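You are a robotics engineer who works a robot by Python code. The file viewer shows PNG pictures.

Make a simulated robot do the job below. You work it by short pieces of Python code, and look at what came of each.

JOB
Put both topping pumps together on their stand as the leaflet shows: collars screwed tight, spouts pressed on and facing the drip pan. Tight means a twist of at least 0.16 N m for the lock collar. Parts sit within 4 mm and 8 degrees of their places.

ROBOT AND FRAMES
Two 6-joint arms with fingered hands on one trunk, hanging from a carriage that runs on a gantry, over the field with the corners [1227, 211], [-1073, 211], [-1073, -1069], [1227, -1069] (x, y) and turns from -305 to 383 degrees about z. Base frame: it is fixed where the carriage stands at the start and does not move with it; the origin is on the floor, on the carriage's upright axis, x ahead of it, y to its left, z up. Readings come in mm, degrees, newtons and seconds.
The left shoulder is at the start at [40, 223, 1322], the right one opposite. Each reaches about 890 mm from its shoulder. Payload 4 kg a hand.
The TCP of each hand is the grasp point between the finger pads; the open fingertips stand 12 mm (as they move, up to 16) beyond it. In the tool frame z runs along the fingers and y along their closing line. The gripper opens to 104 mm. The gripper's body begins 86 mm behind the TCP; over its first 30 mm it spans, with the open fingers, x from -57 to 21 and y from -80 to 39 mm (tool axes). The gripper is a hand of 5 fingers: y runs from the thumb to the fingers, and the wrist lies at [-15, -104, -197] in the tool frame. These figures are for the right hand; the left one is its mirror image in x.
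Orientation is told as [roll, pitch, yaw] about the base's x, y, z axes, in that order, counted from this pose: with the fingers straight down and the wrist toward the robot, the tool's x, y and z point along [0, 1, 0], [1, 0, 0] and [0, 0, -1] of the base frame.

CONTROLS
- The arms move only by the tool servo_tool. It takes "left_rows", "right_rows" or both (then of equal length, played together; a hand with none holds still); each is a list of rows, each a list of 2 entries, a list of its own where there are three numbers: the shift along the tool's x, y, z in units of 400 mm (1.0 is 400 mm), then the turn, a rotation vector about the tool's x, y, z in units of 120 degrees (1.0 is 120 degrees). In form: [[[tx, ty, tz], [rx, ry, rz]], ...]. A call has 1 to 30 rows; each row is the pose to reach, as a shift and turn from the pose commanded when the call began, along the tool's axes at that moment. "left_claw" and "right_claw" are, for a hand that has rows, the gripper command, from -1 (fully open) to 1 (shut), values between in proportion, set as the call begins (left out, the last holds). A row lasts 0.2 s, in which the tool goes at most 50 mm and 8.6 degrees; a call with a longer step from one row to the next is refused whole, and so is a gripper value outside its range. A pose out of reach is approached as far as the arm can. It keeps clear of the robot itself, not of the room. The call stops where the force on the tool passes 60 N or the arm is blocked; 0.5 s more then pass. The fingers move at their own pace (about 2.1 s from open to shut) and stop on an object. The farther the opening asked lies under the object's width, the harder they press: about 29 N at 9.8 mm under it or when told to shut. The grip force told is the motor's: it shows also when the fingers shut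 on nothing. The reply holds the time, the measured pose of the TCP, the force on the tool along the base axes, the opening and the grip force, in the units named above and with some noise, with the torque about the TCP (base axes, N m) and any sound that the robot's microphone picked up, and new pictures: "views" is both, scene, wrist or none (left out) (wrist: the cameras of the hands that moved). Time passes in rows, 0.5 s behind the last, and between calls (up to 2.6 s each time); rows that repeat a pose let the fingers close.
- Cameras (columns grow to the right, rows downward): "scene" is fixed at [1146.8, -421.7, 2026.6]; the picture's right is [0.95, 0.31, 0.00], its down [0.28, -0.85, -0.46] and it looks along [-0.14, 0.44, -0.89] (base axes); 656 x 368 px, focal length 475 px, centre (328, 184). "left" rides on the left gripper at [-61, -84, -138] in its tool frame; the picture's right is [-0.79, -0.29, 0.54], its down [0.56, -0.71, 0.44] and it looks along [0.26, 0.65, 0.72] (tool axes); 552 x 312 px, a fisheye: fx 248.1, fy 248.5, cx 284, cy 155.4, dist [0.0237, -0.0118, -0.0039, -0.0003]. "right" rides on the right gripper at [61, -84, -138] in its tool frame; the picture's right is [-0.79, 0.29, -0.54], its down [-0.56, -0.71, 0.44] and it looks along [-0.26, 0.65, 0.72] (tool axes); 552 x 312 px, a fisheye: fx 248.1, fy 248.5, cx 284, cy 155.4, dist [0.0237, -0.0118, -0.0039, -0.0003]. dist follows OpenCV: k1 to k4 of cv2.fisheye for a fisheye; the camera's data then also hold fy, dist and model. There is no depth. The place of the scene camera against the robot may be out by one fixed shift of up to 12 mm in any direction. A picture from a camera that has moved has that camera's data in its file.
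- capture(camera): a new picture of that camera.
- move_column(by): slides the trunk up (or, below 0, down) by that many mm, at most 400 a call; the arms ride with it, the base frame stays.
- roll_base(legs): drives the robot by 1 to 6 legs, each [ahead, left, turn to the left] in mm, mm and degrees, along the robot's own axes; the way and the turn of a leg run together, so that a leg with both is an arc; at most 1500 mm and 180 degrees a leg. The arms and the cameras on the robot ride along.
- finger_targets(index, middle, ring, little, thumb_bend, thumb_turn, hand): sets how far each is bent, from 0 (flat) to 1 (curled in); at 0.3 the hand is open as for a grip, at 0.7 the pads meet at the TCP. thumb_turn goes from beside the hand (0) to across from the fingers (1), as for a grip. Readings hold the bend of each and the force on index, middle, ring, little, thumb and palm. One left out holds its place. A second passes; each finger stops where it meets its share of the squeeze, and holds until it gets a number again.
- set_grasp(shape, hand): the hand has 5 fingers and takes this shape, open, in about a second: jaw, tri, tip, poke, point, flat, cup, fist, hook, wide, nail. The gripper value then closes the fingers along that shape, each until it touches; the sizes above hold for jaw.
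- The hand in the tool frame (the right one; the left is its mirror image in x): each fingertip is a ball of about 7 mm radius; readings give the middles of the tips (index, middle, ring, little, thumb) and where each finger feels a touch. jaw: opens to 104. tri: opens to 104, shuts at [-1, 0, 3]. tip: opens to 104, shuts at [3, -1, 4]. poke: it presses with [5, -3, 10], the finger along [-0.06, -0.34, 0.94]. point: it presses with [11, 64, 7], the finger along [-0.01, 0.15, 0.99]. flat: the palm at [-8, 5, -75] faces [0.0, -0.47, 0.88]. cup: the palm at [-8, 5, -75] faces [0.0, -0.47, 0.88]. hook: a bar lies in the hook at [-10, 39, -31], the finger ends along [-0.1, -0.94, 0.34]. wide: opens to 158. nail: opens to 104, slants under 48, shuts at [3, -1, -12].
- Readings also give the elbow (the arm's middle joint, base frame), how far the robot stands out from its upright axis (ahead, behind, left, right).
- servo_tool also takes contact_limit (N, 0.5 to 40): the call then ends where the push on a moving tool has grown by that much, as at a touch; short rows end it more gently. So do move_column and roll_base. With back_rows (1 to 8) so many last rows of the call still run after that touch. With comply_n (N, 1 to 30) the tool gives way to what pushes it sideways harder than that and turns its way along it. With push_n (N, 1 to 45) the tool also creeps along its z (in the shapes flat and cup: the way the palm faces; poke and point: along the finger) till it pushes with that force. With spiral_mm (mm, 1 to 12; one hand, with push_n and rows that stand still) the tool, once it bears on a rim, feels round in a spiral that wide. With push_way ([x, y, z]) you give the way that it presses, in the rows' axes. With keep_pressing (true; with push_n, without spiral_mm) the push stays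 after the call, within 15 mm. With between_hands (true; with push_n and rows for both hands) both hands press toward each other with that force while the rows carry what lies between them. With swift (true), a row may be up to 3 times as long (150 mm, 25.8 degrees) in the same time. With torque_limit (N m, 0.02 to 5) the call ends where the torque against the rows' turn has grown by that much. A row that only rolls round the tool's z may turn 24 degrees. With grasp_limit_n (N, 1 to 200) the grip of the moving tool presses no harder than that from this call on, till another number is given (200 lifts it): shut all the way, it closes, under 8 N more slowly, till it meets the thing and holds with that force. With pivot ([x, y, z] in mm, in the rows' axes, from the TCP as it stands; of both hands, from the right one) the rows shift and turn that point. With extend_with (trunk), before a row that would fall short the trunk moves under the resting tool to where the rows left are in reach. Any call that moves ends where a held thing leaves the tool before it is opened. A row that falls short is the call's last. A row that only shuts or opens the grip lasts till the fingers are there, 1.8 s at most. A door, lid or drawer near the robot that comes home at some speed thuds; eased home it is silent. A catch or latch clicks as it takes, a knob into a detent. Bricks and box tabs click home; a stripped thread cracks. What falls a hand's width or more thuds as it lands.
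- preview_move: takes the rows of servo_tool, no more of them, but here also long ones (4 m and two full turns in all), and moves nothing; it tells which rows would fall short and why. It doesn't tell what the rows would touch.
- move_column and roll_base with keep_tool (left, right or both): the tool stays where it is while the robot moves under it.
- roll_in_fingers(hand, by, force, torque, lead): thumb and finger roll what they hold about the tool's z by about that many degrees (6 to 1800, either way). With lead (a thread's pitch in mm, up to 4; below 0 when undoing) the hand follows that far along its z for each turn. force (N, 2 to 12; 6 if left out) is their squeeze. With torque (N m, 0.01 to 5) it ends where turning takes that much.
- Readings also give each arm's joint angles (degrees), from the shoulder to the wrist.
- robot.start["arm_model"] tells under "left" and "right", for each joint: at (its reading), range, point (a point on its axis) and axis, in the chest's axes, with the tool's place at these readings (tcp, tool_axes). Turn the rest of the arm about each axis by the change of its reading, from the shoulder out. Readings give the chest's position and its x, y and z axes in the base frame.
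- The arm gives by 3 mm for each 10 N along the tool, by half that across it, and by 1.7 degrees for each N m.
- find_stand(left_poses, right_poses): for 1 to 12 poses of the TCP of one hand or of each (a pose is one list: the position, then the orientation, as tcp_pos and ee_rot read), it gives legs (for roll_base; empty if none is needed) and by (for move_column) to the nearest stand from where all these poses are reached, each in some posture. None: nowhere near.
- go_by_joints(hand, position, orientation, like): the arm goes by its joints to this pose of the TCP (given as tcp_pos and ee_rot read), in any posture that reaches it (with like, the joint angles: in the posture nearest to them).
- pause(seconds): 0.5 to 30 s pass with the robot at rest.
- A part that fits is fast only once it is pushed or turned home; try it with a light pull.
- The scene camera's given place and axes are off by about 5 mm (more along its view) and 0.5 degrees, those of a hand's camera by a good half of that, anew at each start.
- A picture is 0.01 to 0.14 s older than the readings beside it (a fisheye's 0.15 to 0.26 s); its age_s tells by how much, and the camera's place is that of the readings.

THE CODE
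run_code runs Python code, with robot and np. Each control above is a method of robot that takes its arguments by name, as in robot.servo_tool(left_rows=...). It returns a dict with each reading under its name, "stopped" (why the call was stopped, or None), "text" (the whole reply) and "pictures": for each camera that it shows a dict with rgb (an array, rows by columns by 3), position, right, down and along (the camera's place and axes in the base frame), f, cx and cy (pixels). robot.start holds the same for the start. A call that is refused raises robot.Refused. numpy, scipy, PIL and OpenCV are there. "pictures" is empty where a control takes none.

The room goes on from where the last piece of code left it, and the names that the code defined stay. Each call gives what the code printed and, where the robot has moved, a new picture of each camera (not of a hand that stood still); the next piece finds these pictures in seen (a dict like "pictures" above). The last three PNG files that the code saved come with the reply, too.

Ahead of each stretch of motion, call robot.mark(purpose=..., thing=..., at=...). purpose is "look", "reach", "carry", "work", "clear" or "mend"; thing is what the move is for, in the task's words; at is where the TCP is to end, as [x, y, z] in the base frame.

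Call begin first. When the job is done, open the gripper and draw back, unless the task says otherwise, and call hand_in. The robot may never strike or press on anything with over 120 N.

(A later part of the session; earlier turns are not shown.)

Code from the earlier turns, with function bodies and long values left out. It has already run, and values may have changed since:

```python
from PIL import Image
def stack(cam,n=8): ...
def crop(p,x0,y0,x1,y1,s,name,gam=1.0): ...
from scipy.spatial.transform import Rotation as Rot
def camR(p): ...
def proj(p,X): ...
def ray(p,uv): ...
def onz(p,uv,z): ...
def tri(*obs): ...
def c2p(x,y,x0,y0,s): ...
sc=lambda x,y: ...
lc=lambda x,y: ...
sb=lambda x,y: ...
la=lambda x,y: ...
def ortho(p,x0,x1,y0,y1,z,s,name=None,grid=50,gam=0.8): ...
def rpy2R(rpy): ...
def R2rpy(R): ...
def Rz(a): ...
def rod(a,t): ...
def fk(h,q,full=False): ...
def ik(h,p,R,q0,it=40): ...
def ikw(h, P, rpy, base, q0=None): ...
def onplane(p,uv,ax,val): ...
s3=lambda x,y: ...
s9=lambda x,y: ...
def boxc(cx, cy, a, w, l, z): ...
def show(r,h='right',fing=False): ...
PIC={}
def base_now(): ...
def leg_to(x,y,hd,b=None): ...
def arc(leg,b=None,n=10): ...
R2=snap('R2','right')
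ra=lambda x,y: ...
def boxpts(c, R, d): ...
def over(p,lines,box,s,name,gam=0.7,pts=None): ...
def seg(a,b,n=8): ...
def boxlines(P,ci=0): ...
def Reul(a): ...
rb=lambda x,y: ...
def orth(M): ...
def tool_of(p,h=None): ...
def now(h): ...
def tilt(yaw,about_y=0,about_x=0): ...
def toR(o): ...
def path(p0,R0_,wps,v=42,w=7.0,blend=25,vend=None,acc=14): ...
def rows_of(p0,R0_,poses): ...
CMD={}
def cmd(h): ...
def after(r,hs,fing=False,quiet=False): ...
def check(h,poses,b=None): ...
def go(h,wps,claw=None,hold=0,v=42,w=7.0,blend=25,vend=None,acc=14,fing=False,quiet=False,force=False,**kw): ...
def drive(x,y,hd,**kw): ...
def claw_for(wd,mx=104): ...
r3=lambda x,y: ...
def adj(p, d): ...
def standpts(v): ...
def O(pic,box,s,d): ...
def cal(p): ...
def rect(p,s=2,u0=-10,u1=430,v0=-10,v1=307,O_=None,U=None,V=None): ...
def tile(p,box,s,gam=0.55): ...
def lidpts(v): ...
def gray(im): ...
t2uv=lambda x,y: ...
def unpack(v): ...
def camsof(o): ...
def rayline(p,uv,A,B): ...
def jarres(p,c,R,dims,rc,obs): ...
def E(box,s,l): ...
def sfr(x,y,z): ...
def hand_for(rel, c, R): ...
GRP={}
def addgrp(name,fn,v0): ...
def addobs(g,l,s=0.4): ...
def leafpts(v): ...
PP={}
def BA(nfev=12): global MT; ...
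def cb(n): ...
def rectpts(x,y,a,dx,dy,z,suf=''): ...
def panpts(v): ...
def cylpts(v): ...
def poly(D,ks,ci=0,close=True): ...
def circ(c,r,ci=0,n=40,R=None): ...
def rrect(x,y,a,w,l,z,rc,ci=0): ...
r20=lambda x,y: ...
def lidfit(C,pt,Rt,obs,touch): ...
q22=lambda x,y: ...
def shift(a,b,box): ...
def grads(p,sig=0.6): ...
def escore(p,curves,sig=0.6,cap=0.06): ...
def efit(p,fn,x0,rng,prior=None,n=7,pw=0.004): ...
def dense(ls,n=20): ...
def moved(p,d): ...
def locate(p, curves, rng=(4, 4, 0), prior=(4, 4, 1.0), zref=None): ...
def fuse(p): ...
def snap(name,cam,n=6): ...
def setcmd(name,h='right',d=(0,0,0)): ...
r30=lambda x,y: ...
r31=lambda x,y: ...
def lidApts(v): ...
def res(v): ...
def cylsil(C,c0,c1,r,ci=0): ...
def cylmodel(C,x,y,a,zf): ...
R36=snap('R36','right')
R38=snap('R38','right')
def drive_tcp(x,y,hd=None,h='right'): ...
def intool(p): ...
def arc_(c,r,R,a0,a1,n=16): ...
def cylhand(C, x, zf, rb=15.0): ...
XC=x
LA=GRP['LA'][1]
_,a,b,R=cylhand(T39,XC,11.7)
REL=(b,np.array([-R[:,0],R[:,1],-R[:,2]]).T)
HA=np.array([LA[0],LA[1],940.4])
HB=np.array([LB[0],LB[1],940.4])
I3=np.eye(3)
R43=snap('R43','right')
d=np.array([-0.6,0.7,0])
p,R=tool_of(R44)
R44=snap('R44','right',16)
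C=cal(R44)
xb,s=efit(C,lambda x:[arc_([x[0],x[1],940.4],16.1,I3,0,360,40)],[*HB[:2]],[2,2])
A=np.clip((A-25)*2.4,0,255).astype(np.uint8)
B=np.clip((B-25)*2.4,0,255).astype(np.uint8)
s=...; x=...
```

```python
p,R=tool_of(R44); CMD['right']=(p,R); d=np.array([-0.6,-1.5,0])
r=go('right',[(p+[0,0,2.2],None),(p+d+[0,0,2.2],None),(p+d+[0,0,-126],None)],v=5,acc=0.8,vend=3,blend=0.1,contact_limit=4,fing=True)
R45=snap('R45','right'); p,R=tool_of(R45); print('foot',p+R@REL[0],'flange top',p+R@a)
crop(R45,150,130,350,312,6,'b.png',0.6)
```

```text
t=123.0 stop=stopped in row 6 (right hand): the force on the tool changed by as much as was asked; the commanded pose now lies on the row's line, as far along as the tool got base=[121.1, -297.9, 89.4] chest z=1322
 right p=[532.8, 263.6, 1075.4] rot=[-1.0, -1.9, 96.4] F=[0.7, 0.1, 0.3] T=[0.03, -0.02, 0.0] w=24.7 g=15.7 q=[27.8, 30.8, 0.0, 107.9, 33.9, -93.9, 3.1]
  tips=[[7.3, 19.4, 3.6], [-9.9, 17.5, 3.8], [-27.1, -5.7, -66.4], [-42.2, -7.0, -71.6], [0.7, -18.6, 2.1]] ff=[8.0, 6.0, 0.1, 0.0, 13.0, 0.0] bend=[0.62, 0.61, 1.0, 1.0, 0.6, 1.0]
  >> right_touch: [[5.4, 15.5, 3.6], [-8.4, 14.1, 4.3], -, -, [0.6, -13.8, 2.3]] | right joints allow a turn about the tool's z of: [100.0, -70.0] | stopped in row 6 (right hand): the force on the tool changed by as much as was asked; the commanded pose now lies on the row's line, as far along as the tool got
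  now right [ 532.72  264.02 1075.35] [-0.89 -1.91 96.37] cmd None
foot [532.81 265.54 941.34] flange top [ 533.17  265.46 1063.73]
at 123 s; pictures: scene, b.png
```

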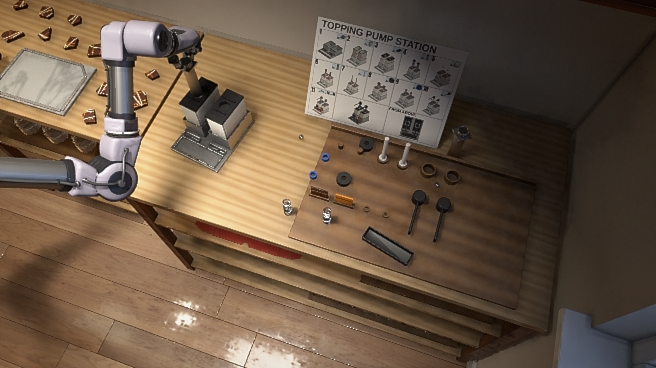

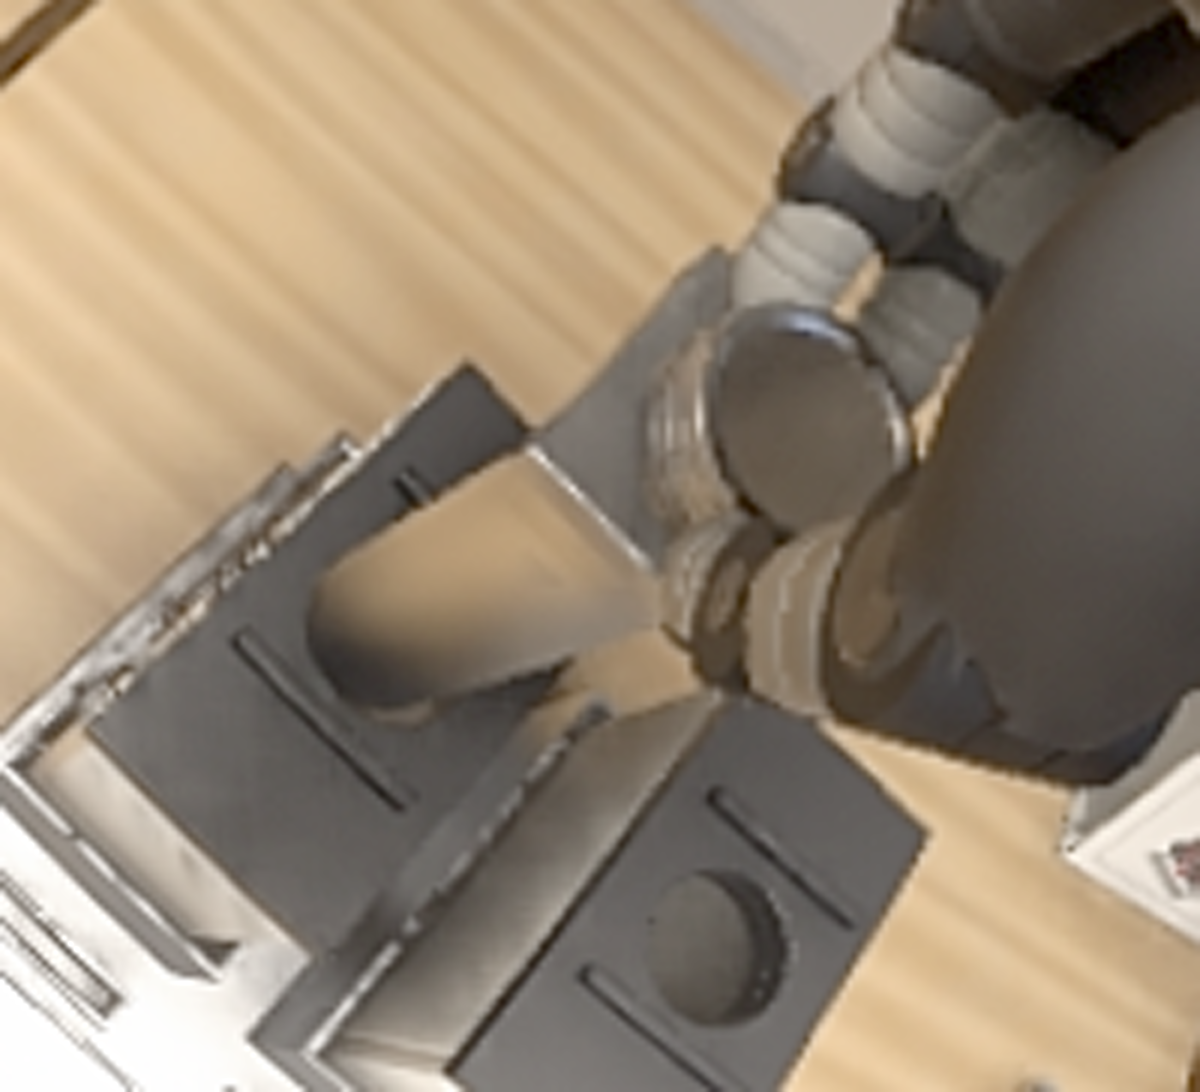

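```python
p,R=tool_of(R45); CMD['right']=(p,R)
foot=np.array([0.9,-3.2,135.0]); F0=p+R@foot
Rn=Rot.from_rotvec(np.radians(6.0)*R[:,0]*-1).as_matrix()@R
print('axis (down)',Rn@(foot-a)/np.linalg.norm(foot-a))
Fn=F0+[0.5,2,5.5]; Pn=Fn-Rn@foot; print(F0,Pn,check('right',[(Pn,Rn)]))
robot.mark(purpose='mend',thing='pump cylinder',at=Pn.tolist())
r=go('right',[(p+[0,0,4],None),(Pn,Rn)],v=8,w=2.5,acc=4,blend=1)
R46=snap('R46','right',10); T46=intool(R46)
x,s=efit(T46,lambda x:cylhand(T46,[XC[0],XC[1],x[0],x[1],XC[4]],11.7)[0][3:],[2,-3],[5,4],n=11); print(x,s)
over(T46,cylhand(T46,[XC[0],XC[1],x[0],x[1],XC[4]],11.7)[0],(150,185,310,312),8,'b.png',0.55);
```

```text
axis (down) [-0.01  0.1  -0.99]
[533.94 265.24 940.35] [ 534.84  251.79 1080.  ] (np.float64(8.310719154671573e-05), np.float64(29.539128439546673), array([ 20.37,  37.48, 114.46,  38.03, -84.53,   8.51]))
t=124.2 stop=None base=[121.1, -297.9, 89.4] chest z=1322
 right p=[534.5, 250.7, 1079.1] rot=[-1.2, -7.6, 96.5] F=[-0.3, 0.3, -0.5] T=[0.0, -0.02, 0.02] w=23.4 g=16.2 q=[20.5, 37.2, 0.0, 114.6, 37.6, -85.1, 8.5]
  >> right_touch: [[5.7, 15.0, 2.7], [-7.6, 13.6, 3.5], -, -, [1.6, -14.5, 2.7]] | right joints allow a turn about the tool's z of: [100.0, -80.0]
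  now right [ 533.66  251.27 1079.18] [-1.17 -7.66 96.47] cmd [ 534.84  251.79 1080.  ]
[ 6.08 -0.07] 0.4301621793233109
at 124 s; pictures: scene, right, b.png
```

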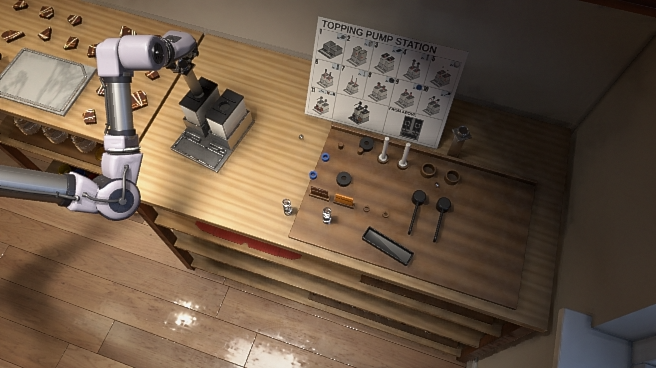

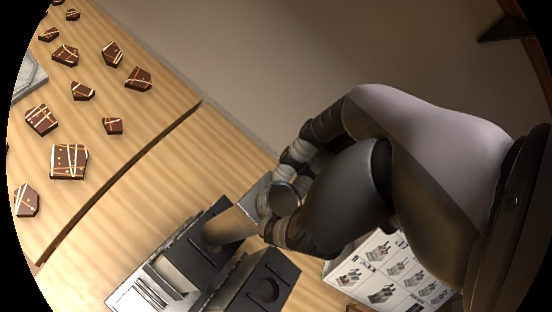

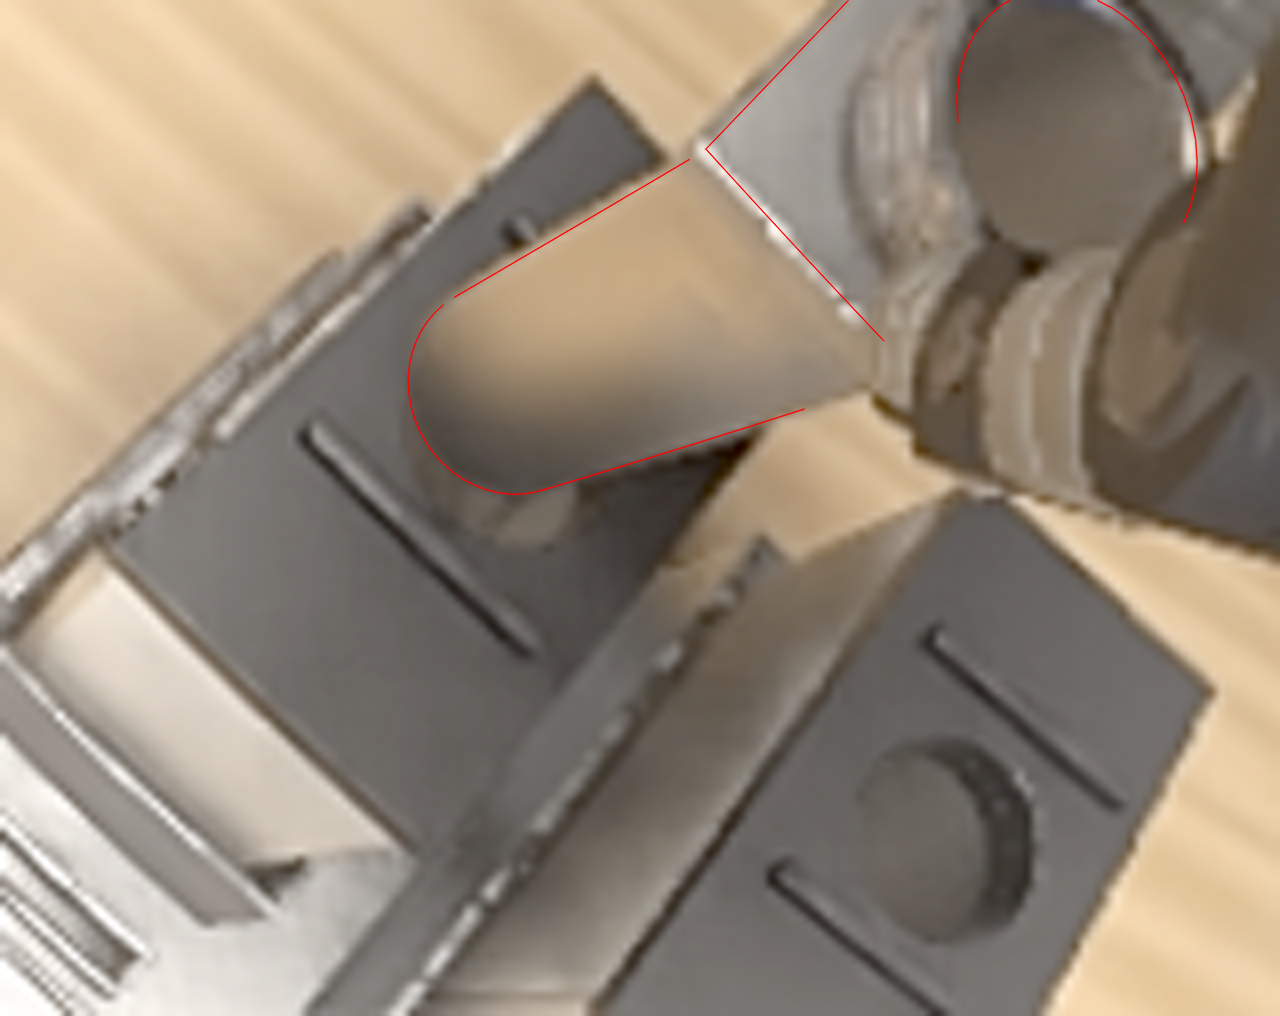

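```python
C=cal(R46); p,R=tool_of(R46); CMD['right']=(p,R)
xb,s=efit(C,lambda x:[arc_([x[0],x[1],940.9],16.3,I3,0,360,40)],[*HB[:2]],[2,2])
r46=lambda x,y:c2p(x,y,150,185,8)
cs=[onz(C,r46(*u),940.9)[:2]-(Rz(LA[2])@[sx*28.7,sy*54.8,0])[:2] for u,sx,sy in (((592,72),-1,1),((112,543),-1,-1),((418,847),1,-1))]
print('hole A from B',xb+HA[:2]-HB[:2],'from corners',cs)
hole=np.r_[np.mean(cs+[xb+HA[:2]-HB[:2]],0),940.9]
foot=np.array([x[0],x[1],134.6]); F0=p+R@foot; ax=R@(foot-a); ax/=np.linalg.norm(ax); print('foot',F0,'hole',hole,'axis',ax)
dl=-ax*[1,1,0]; dl/=np.linalg.norm(dl); print('low side',dl)
wp=[hole-dl*2.0+[0,0,3.5],hole-dl*2.0+[0,0,0.2],hole+dl*1.0+[0,0,-0.3],hole+dl*2.5+[0,0,-2],hole+dl*2.0+[0,0,-9]]
r=go('right',[(w-R@foot,None) for w in wp],v=1.6,acc=1.6,vend=1.6,blend=0.5,contact_limit=4,fing=True)
R47=snap('R47','right'); p,R=tool_of(R47); print('foot',p+R@foot)
crop(R47,150,130,350,312,6,'b.png',0.6)
```

```text
hole A from B [533.52 264.86] from corners [array([532.95, 265.6 ]), array([534.04, 265.72]), array([532.06, 265.26])]
foot [528.79 268.3  945.63] hole [533.14 265.36 940.9 ] axis [-0.05  0.12 -0.99]
low side [ 0.36 -0.93  0.  ]
t=127.2 stop=None base=[121.1, -297.9, 89.4] chest z=1322
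 right p=[539.5, 246.9, 1066.8] rot=[-1.1, -7.6, 96.5] F=[-0.2, 0.0, -0.7] T=[0.05, -0.01, 0.0] w=24.0 g=16.3 q=[17.6, 39.0, 0.0, 114.7, 38.5, -81.9, 9.0]
  tips=[[7.3, 19.4, 3.6], [-9.9, 17.5, 3.8], [-27.1, -5.7, -66.4], [-42.2, -7.0, -71.6], [-0.5, -19.2, 2.6]] ff=[8.4, 6.7, 0.0, 0.0, 13.6, 0.0] bend=[0.62, 0.62, 1.0, 1.0, 0.61, 1.0]
  >> right_touch: [[4.5, 14.8, 3.0], [-7.4, 13.5, 3.3], -, -, [0.0, -13.6, 2.1]] | right joints allow a turn about the tool's z of: [100.0, -80.0]
  now right [ 539.31  246.01 1066.29] [-1.09 -7.76 96.39] cmd [ 539.15  246.18 1065.41]
foot [533.92 263.88 933.05]
at 127 s; pictures: scene, right, b.png
```

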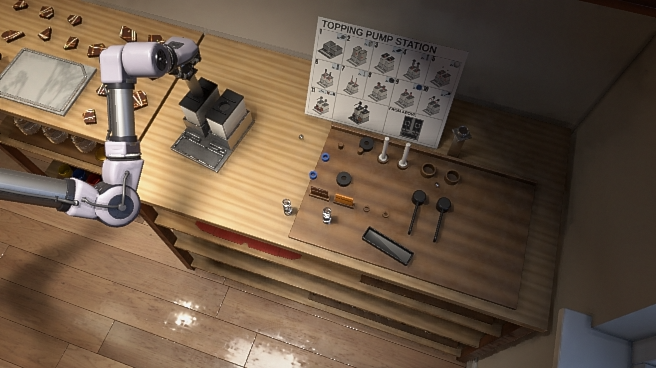

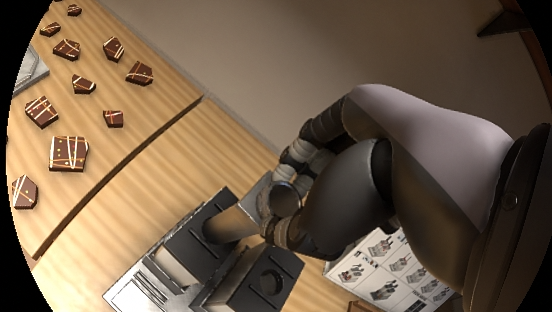

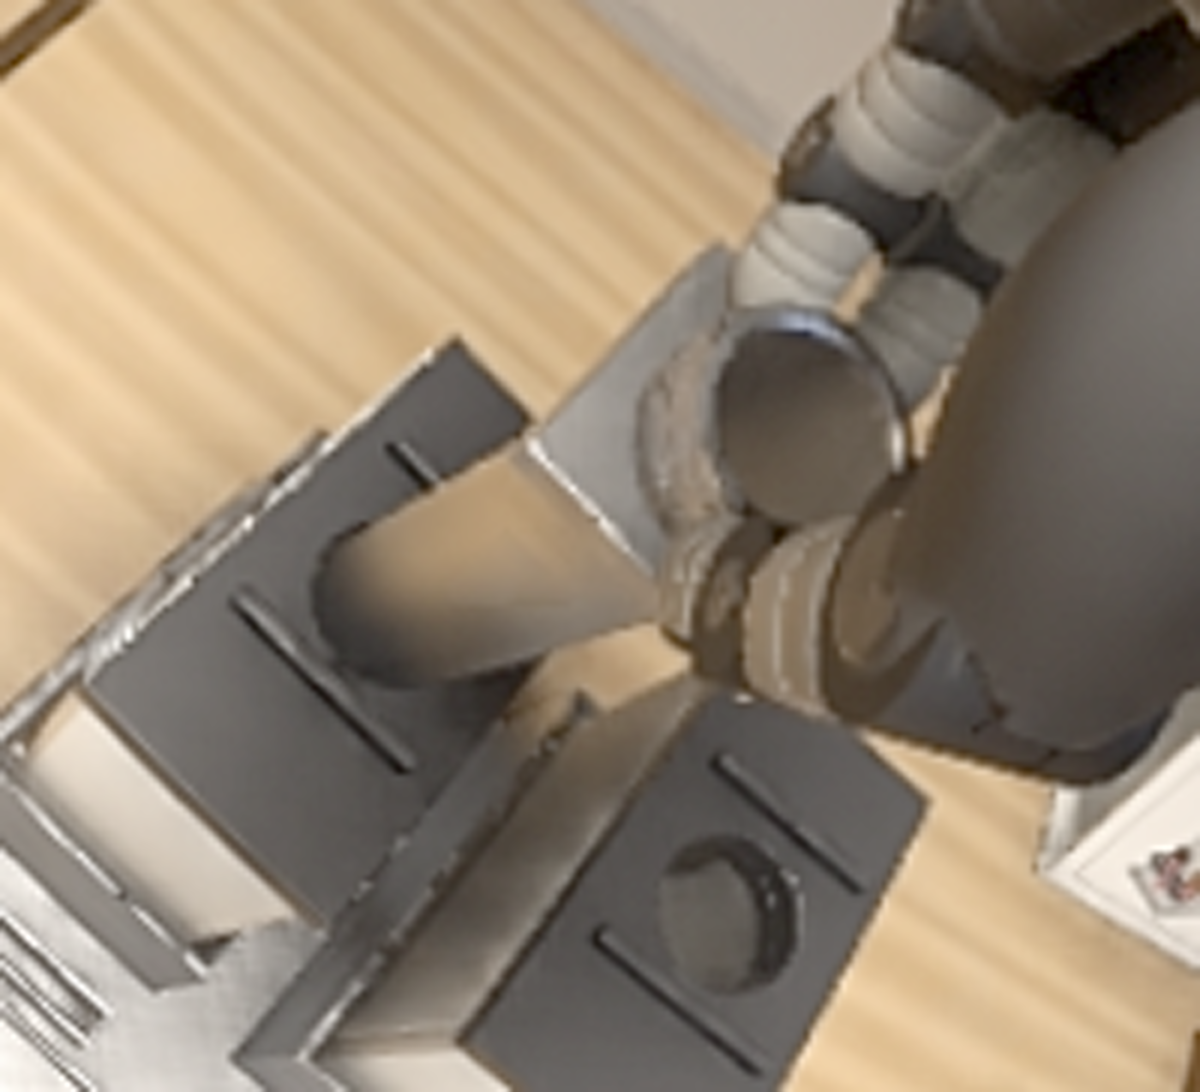

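```python
p,R=tool_of(R47); CMD['right']=(p,R)
XC[2:4]=[4.5,-0.8]; _,a,b,Rc=cylhand(T46,XC,11.7)
REL=(a,np.array([-Rc[:,0],Rc[:,1],-Rc[:,2]]).T)
hole=np.array([533.9,266.0,940.9])
P1,R_=hand_for(REL,hole+[0,0,122.9-14],Rz(LA[2])); print(P1,R2rpy(R_))
robot.mark(purpose='carry',thing='pump cylinder',at=(P1-[0,0,105]).tolist())
r=go('right',[(P1,R_),(P1-[0,0,112],R_)],v=5,w=1.6,acc=5,vend=3,blend=3,contact_limit=5,fing=True)
R48=snap('R48','right'); p,R=tool_of(R48); print('flange top',p+R@a)
crop(R48,150,130,350,312,6,'b.png',0.6)
```

```text
[ 533.19  264.52 1061.45] [-2.29 -0.94 96.21]
t=133.2 stop=stopped in row 28 (right hand): the force on the tool changed by as much as was asked; the commanded pose now lies on the row's line, as far along as the tool got base=[121.1, -297.9, 89.4] chest z=1322
 right p=[532.2, 265.0, 958.7] rot=[-2.3, -0.9, 96.2] F=[0.1, -0.4, 1.1] T=[-0.04, -0.01, -0.02] w=24.4 g=16.2 q=[18.7, 25.0, 0.0, 99.6, 26.4, -79.3, -3.1]
  tips=[[7.3, 19.4, 3.6], [-9.9, 17.5, 3.8], [-27.1, -5.7, -66.4], [-42.2, -7.0, -71.6], [1.3, -18.5, 2.5]] ff=[7.7, 6.2, 0.0, 0.0, 14.3, 0.1] bend=[0.61, 0.62, 1.0, 1.0, 0.6, 1.0]
  >> right_touch: [[4.7, 15.3, 3.0], [-7.0, 13.7, 3.8], -, -, [0.4, -15.5, 4.2]] | right joints allow a turn about the tool's z of: [130.0, -90.0] | stopped in row 28 (right hand): the force on the tool changed by as much as was asked; the commanded pose now lies on the row's line, as far along as the tool got
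  now right [533.95 264.71 957.99] [-2.23 -0.88 96.25] cmd None
flange top [533.78 266.32 946.69]
at 133 s; pictures: scene, right, b.png
```

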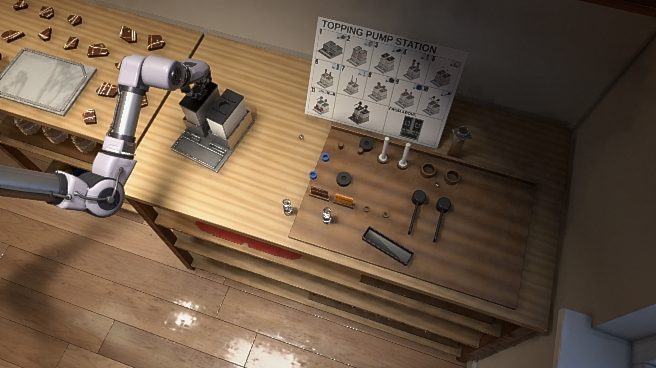

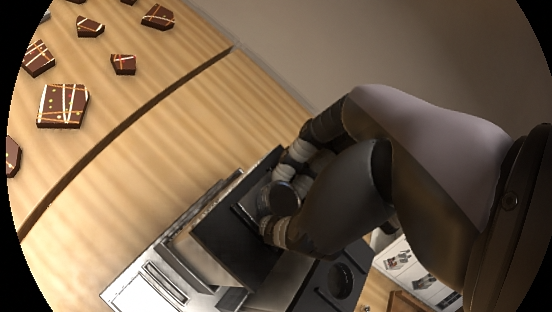

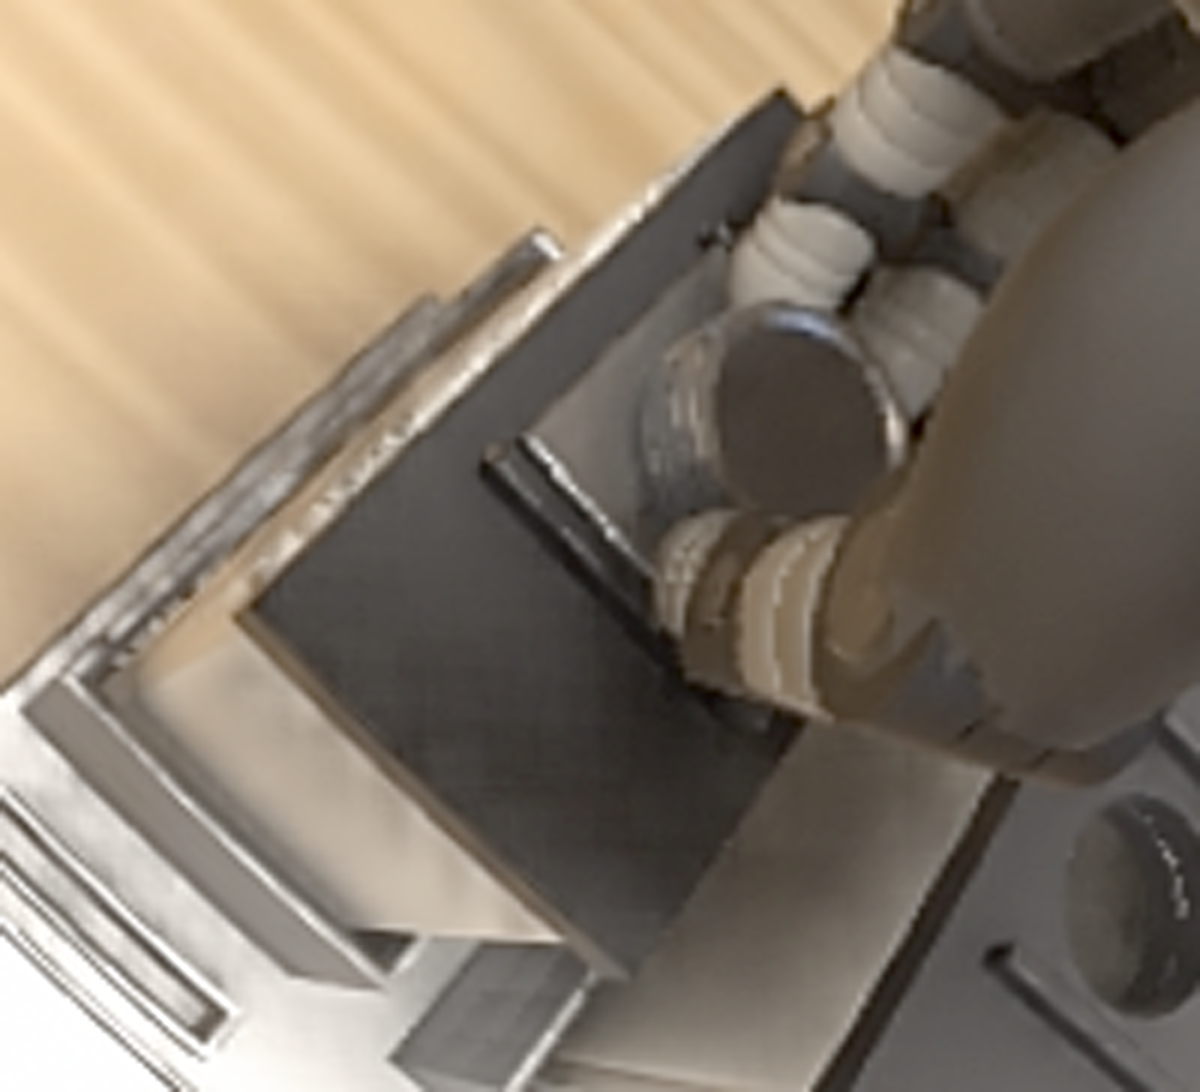

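```python
p,R=tool_of(R48); CMD['right']=(p,R)
robot.mark(purpose='clear',thing='pump cylinder',at=[585,262,1010])
r=go('right',[],hold=1,claw=claw_for(50),quiet=True)
r=go('right',[(p+[0,0,30],None),([585,262,1010],90)],blend=12)
R49=snap('R49','right')
crop(R49,130,120,320,300,6,'b.png',0.6)
crop(R36,225,0,325,85,10,'a.png',0.5)
crop(R2,120,45,185,135,10,'c.png',0.5)
```

```text
t=136.2 stop=None base=[121.0, -297.9, 89.4] chest z=1322
 right p=[584.7, 262.5, 1009.5] rot=[0.2, -0.5, 90.1] F=[-0.4, -0.3, -1.0] T=[0.02, -0.04, 0.01] w=50.9 g=0.0 q=[21.7, 35.0, 0.0, 99.6, 34.4, -82.2, 4.9]
  >> right joints allow a turn about the tool's z of: [110.0, -80.0]
  now right [ 583.05  262.05 1008.66] [ 0.15 -0.35 90.  ] cmd [ 585.  262. 1010.]
at 136 s; pictures: scene, right, b.png, a.png, c.png
```

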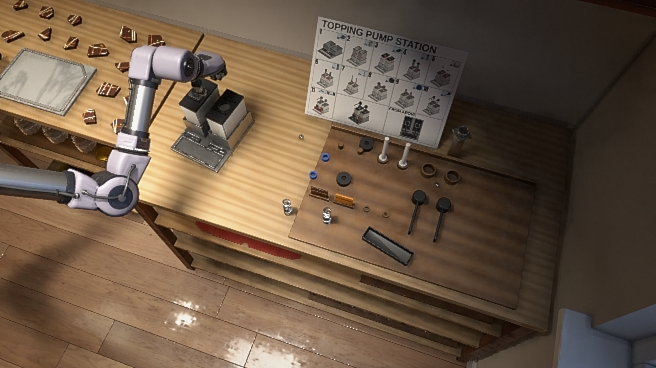

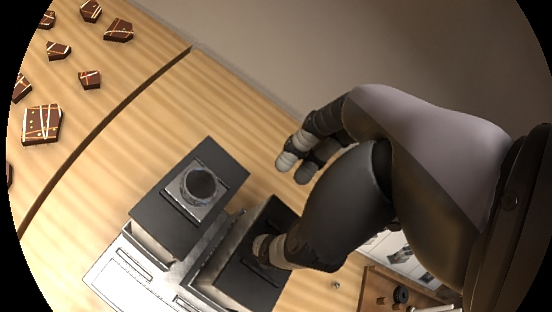

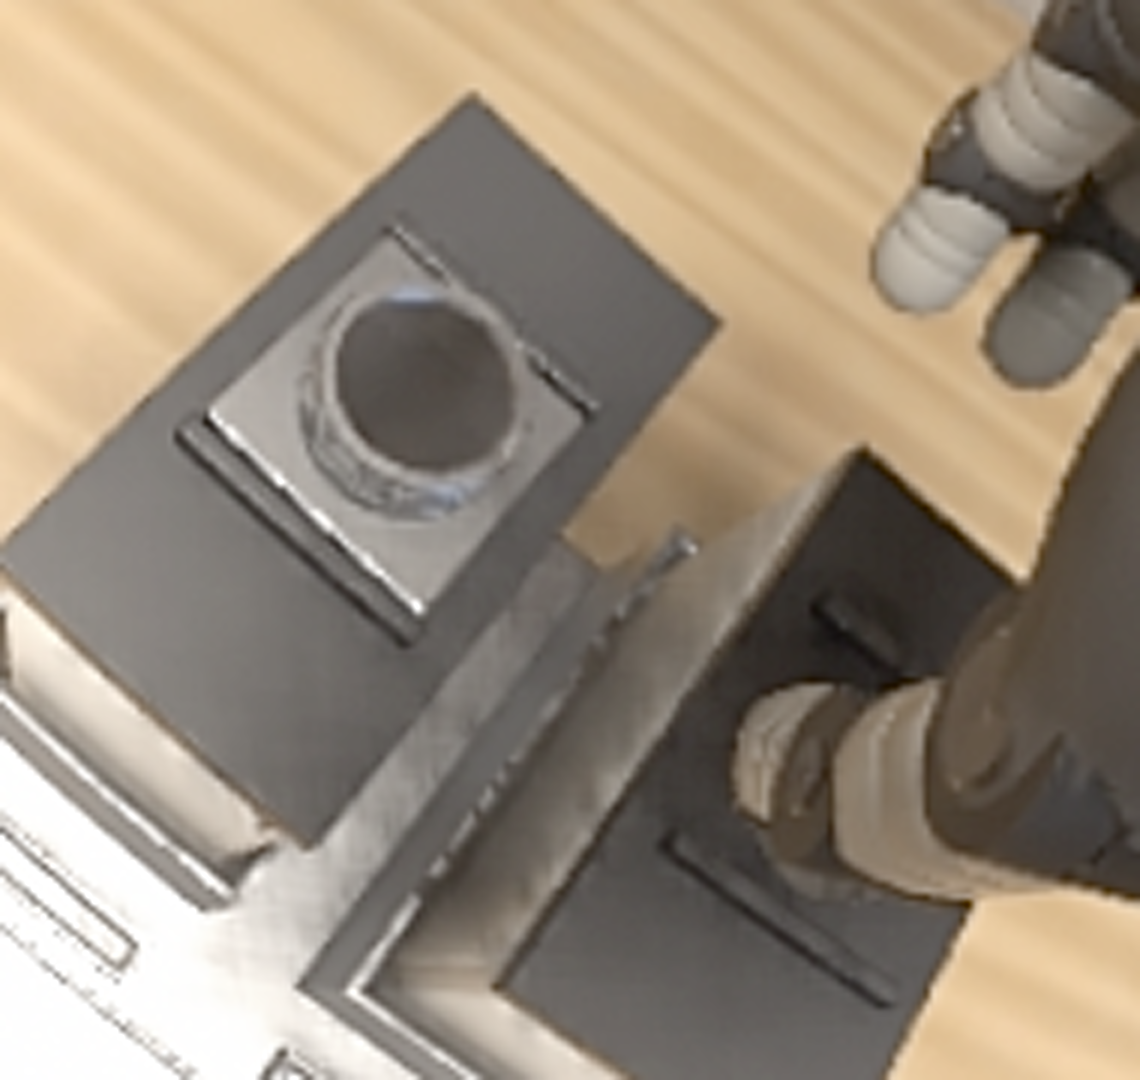

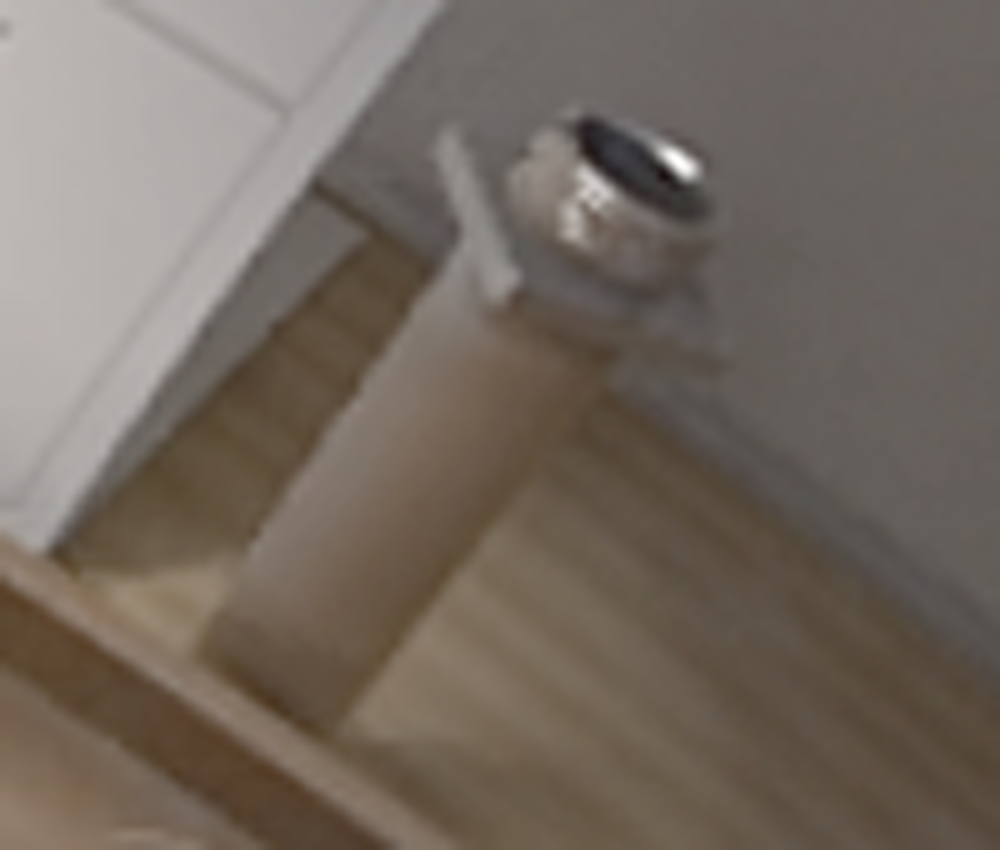

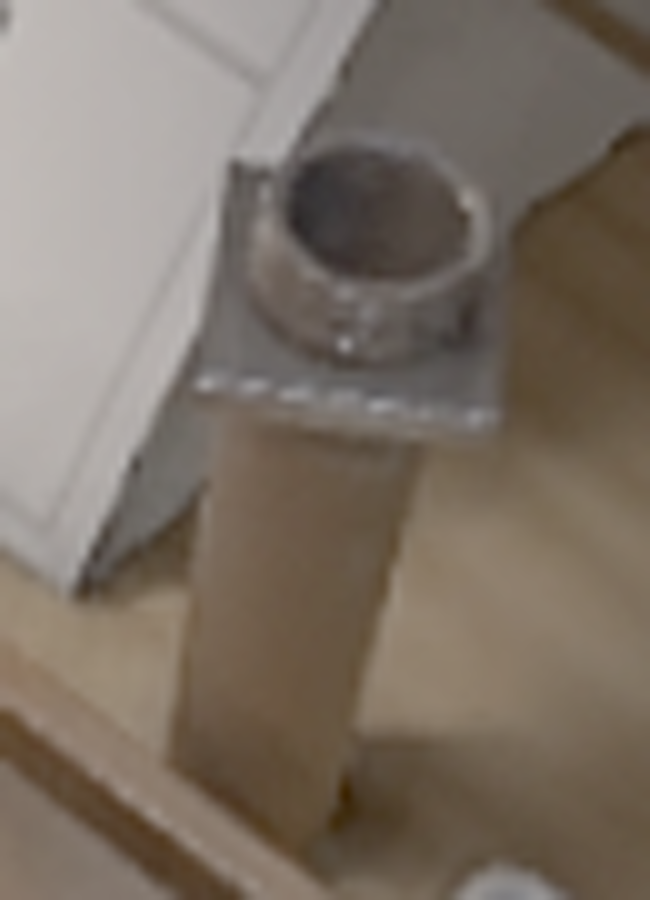

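```python
addobs('LA',O('R49',(130,120),6,dict(BL=(474,91),BR=(724,321),FR=(311,845))))
addobs('LB',O('R49',(130,120),6,dict(BL=(865,446),FL=(502,981))))
addobs('st',O('R49',(130,120),6,dict(BFL=(346,992),BFLb=(297,987),BBL=(678,525),AFR=(236,902))),0.6)
def cyl2pts(v): return cylpts([v[0],v[1],v[2],40.6,v[3],v[3]+14.0])
addgrp('cA',cyl2pts,[534,267,-10,945.5]); addobs('cA',O('R49',(130,120),6,dict(FL=(207,411),FR=(423,614),BR=(584,417),BL=(388,236),T=(425,383))))
addgrp('c1',cyl2pts,[1272,387,35,930])
addobs('c1',O('R2',(120,45),10,dict(FL=(195,380),FR=(500,415),BL=(232,160),T=(380,212)))+O('R36',(225,0),10,dict(BL=(447,128),FL=(520,278),FR=(725,358),T=(643,168))),0.5)
addobs('c1',[('S0','T',sb(772,80))],0.5)
sd=BA()
for g in ('cA','c1','LA','LB'): print(g,GRP[g][1],sd[g])
c1=GRP['c1'][1]; print({n:np.round(camR(PIC[n]).T@PP[n][:3],1).tolist() for n in ('R49','R36')})
for b in [(900,-200,89.4,1322),(880,-170,89.4,1322),(850,-200,89.4,1322)]:
  for yaw in (90,110,125):
    for z in (941,1090):
        q,e,mar,pts=ikw('right',[c1[0],c1[1],z],[0,0,yaw],b); print(b,yaw,q,round(e,1),round(mar))
```

```text
mount [-0.5   2.79  1.11  0.   -0.03 -0.04] [0.59 0.46 0.74 0.06 0.06 0.06] | bad: {('st', 'L0'): np.float64(4.2), ('lid', 'R1'): np.float64(3.8), ('st', 'R31'): np.float64(4.1), ('LB', 'R33'): np.float64(3.8)}
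cA [534.35 266.7  -10.72 945.77] [0.41 0.74 0.38 1.65]
c1 [1273.25  387.05   36.71  924.14] [0.7  1.22 0.79 1.55]
LA [534.25 267.08 -10.28 940.77  57.12 109.33] [0.33 0.45 0.09 1.07 0.23 0.41]
LB [622.3  251.3  -10.56 939.88] [0.4  0.43 0.16 1.08]
{'R49': [0.9, -0.2, 0.5], 'R36': [-0.3, -0.2, -0.3]}
(900, -200, 89.4, 1322) 90 [ 22.64  15.96  93.56  16.11 -79.06   0.45] 0.0 36
(900, -200, 89.4, 1322) 90 [  35.64   18.75  102.95   19.46 -100.87    3.79] 0.0 14
(900, -200, 89.4, 1322) 110 [ 24.65  21.2   90.82  33.55 -80.38 -18.51] 0.0 35
(900, -200, 89.4, 1322) 110 [ 36.77  24.9  100.31  37.75 -99.73 -10.09] 0.0 15
(900, -200, 89.4, 1322) 125 [ 27.97  23.61  85.96  44.39 -83.8  -33.83] 0.0 31
(900, -200, 89.4, 1322) 125 [  39.33   27.51   95.6    48.87 -101.04  -22.76] 0.0 14
(880, -170, 89.4, 1322) 90 [ 17.26  21.48  99.59  20.9  -79.19   3.01] 0.0 36
(880, -170, 89.4, 1322) 90 [  30.61   26.04  109.35   26.75 -100.95    8.11] 0.0 14
(880, -170, 89.4, 1322) 110 [ 19.07  27.08  96.65  38.8  -79.4  -15.89] 0.0 36
(880, -170, 89.4, 1322) 110 [ 31.41  32.78 106.29  45.45 -97.81  -5.96] 0.0 17
(880, -170, 89.4, 1322) 125 [ 22.38  29.39  91.86  49.94 -82.66 -31.54] 0.0 32
(880, -170, 89.4, 1322) 125 [ 34.02  35.1  101.42  56.55 -98.75 -19.36] 0.0 16
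(850, -200, 89.4, 1322) 90 [ 23.12  23.22  89.97  23.59 -76.09  -0.58] 0.0 39
(850, -200, 89.4, 1322) 90 [ 35.32  27.28  99.57  27.84 -96.8    3.96] 0.0 18
(850, -200, 89.4, 1322) 110 [ 25.81  27.63  85.84  40.52 -77.66 -21.45] 0.0 37
(850, -200, 89.4, 1322) 110 [ 37.15  32.24  95.48  44.73 -95.81 -12.44] 0.0 19
(850, -200, 89.4, 1322) 125 [ 29.93  29.18  79.73  50.35 -81.93 -38.2 ] 0.0 33
(850, -200, 89.4, 1322) 125 [ 40.54  33.66  89.64  54.35 -98.25 -26.87] 0.0 17
at 136 s; pictures: none, as the robot has not moved
```

```python
robot.mark(purpose='reach',thing='pump cylinder',at=[1273,387,936])
r=drive_tcp(1290,372,hd=84)
R50=snap('R50','right'); print(tool_of(R50)[0],R2rpy(tool_of(R50)[1]))
crop(R50,150,120,330,290,6,'b.png',0.55)
```

```text
t=139.9 stop=None base=[765.8, -142.6, 84.6] chest z=1322
 right p=[1270.1, 377.1, 1009.3] rot=[0.1, -0.4, 85.3] F=[0.8, 0.0, 0.4] T=[-0.01, 0.03, 0.02] w=50.9 g=0.1 q=[21.7, 35.0, 0.0, 99.7, 34.4, -82.3, 4.9]
[1270.48  377.03 1009.63] [ 0.11 -0.44 85.34]
at 140 s; pictures: scene, right, left, b.png
```

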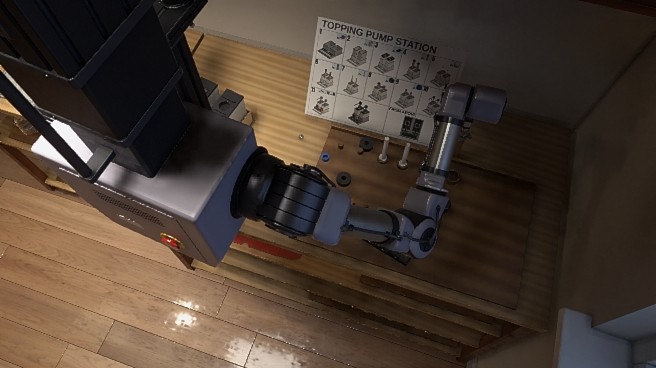

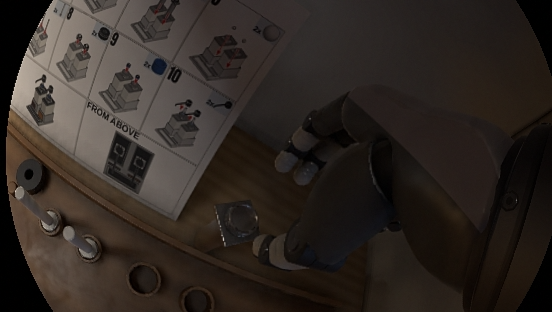

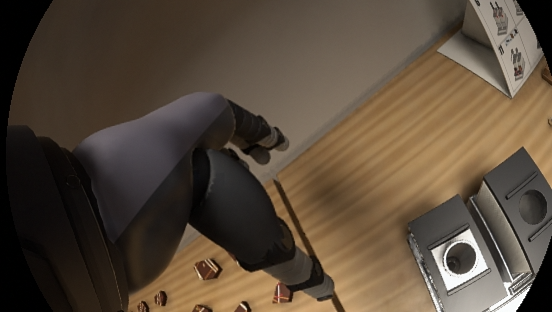

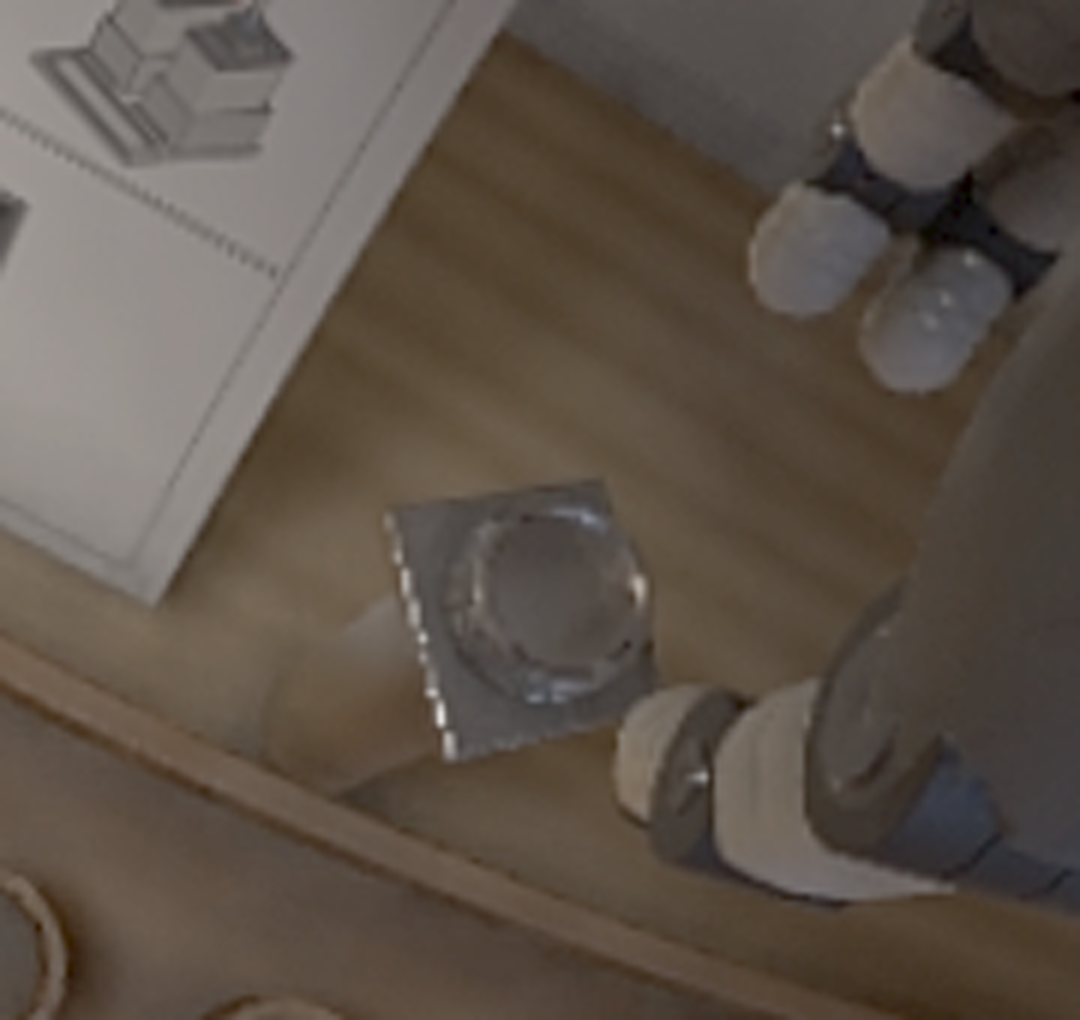

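```python
R50=snap('R50','right',20); L50=snap('L50','left')
addobs('c1',O('R50',(150,120),6,dict(BL=(385,510),FL=(448,760),BR=(603,479),T=(561,589))))
addobs('c1',[]) 
sd=BA(); c1=GRP['c1'][1]; print(c1,sd['c1'],setcmd('R50')[0])
im=rect(cal(R50),4,150,425,0,260); Image.fromarray(np.clip(255*(im/110.)**0.8,0,255).astype(np.uint8)).save('a.png')
im=rect(cal(R38),3,0,425,0,260); Image.fromarray(np.clip(255*(im/190.)**0.8,0,255).astype(np.uint8)).save('b.png')
crop(L50,395,140,552,312,6,'c.png',0.8)
```

```text
mount [-0.45  2.72  1.19  0.01 -0.04 -0.04] [0.59 0.46 0.74 0.06 0.06 0.06] | bad: {('st', 'L0'): np.float64(4.2), ('lid', 'R1'): np.float64(3.8), ('st', 'R31'): np.float64(4.0), ('LB', 'R33'): np.float64(3.8)}
[1273.09  386.5    36.23  924.27] [0.53 0.79 0.43 1.28] [1271.25  377.84 1009.98]
at 140 s; pictures: a.png, b.png, c.png
```

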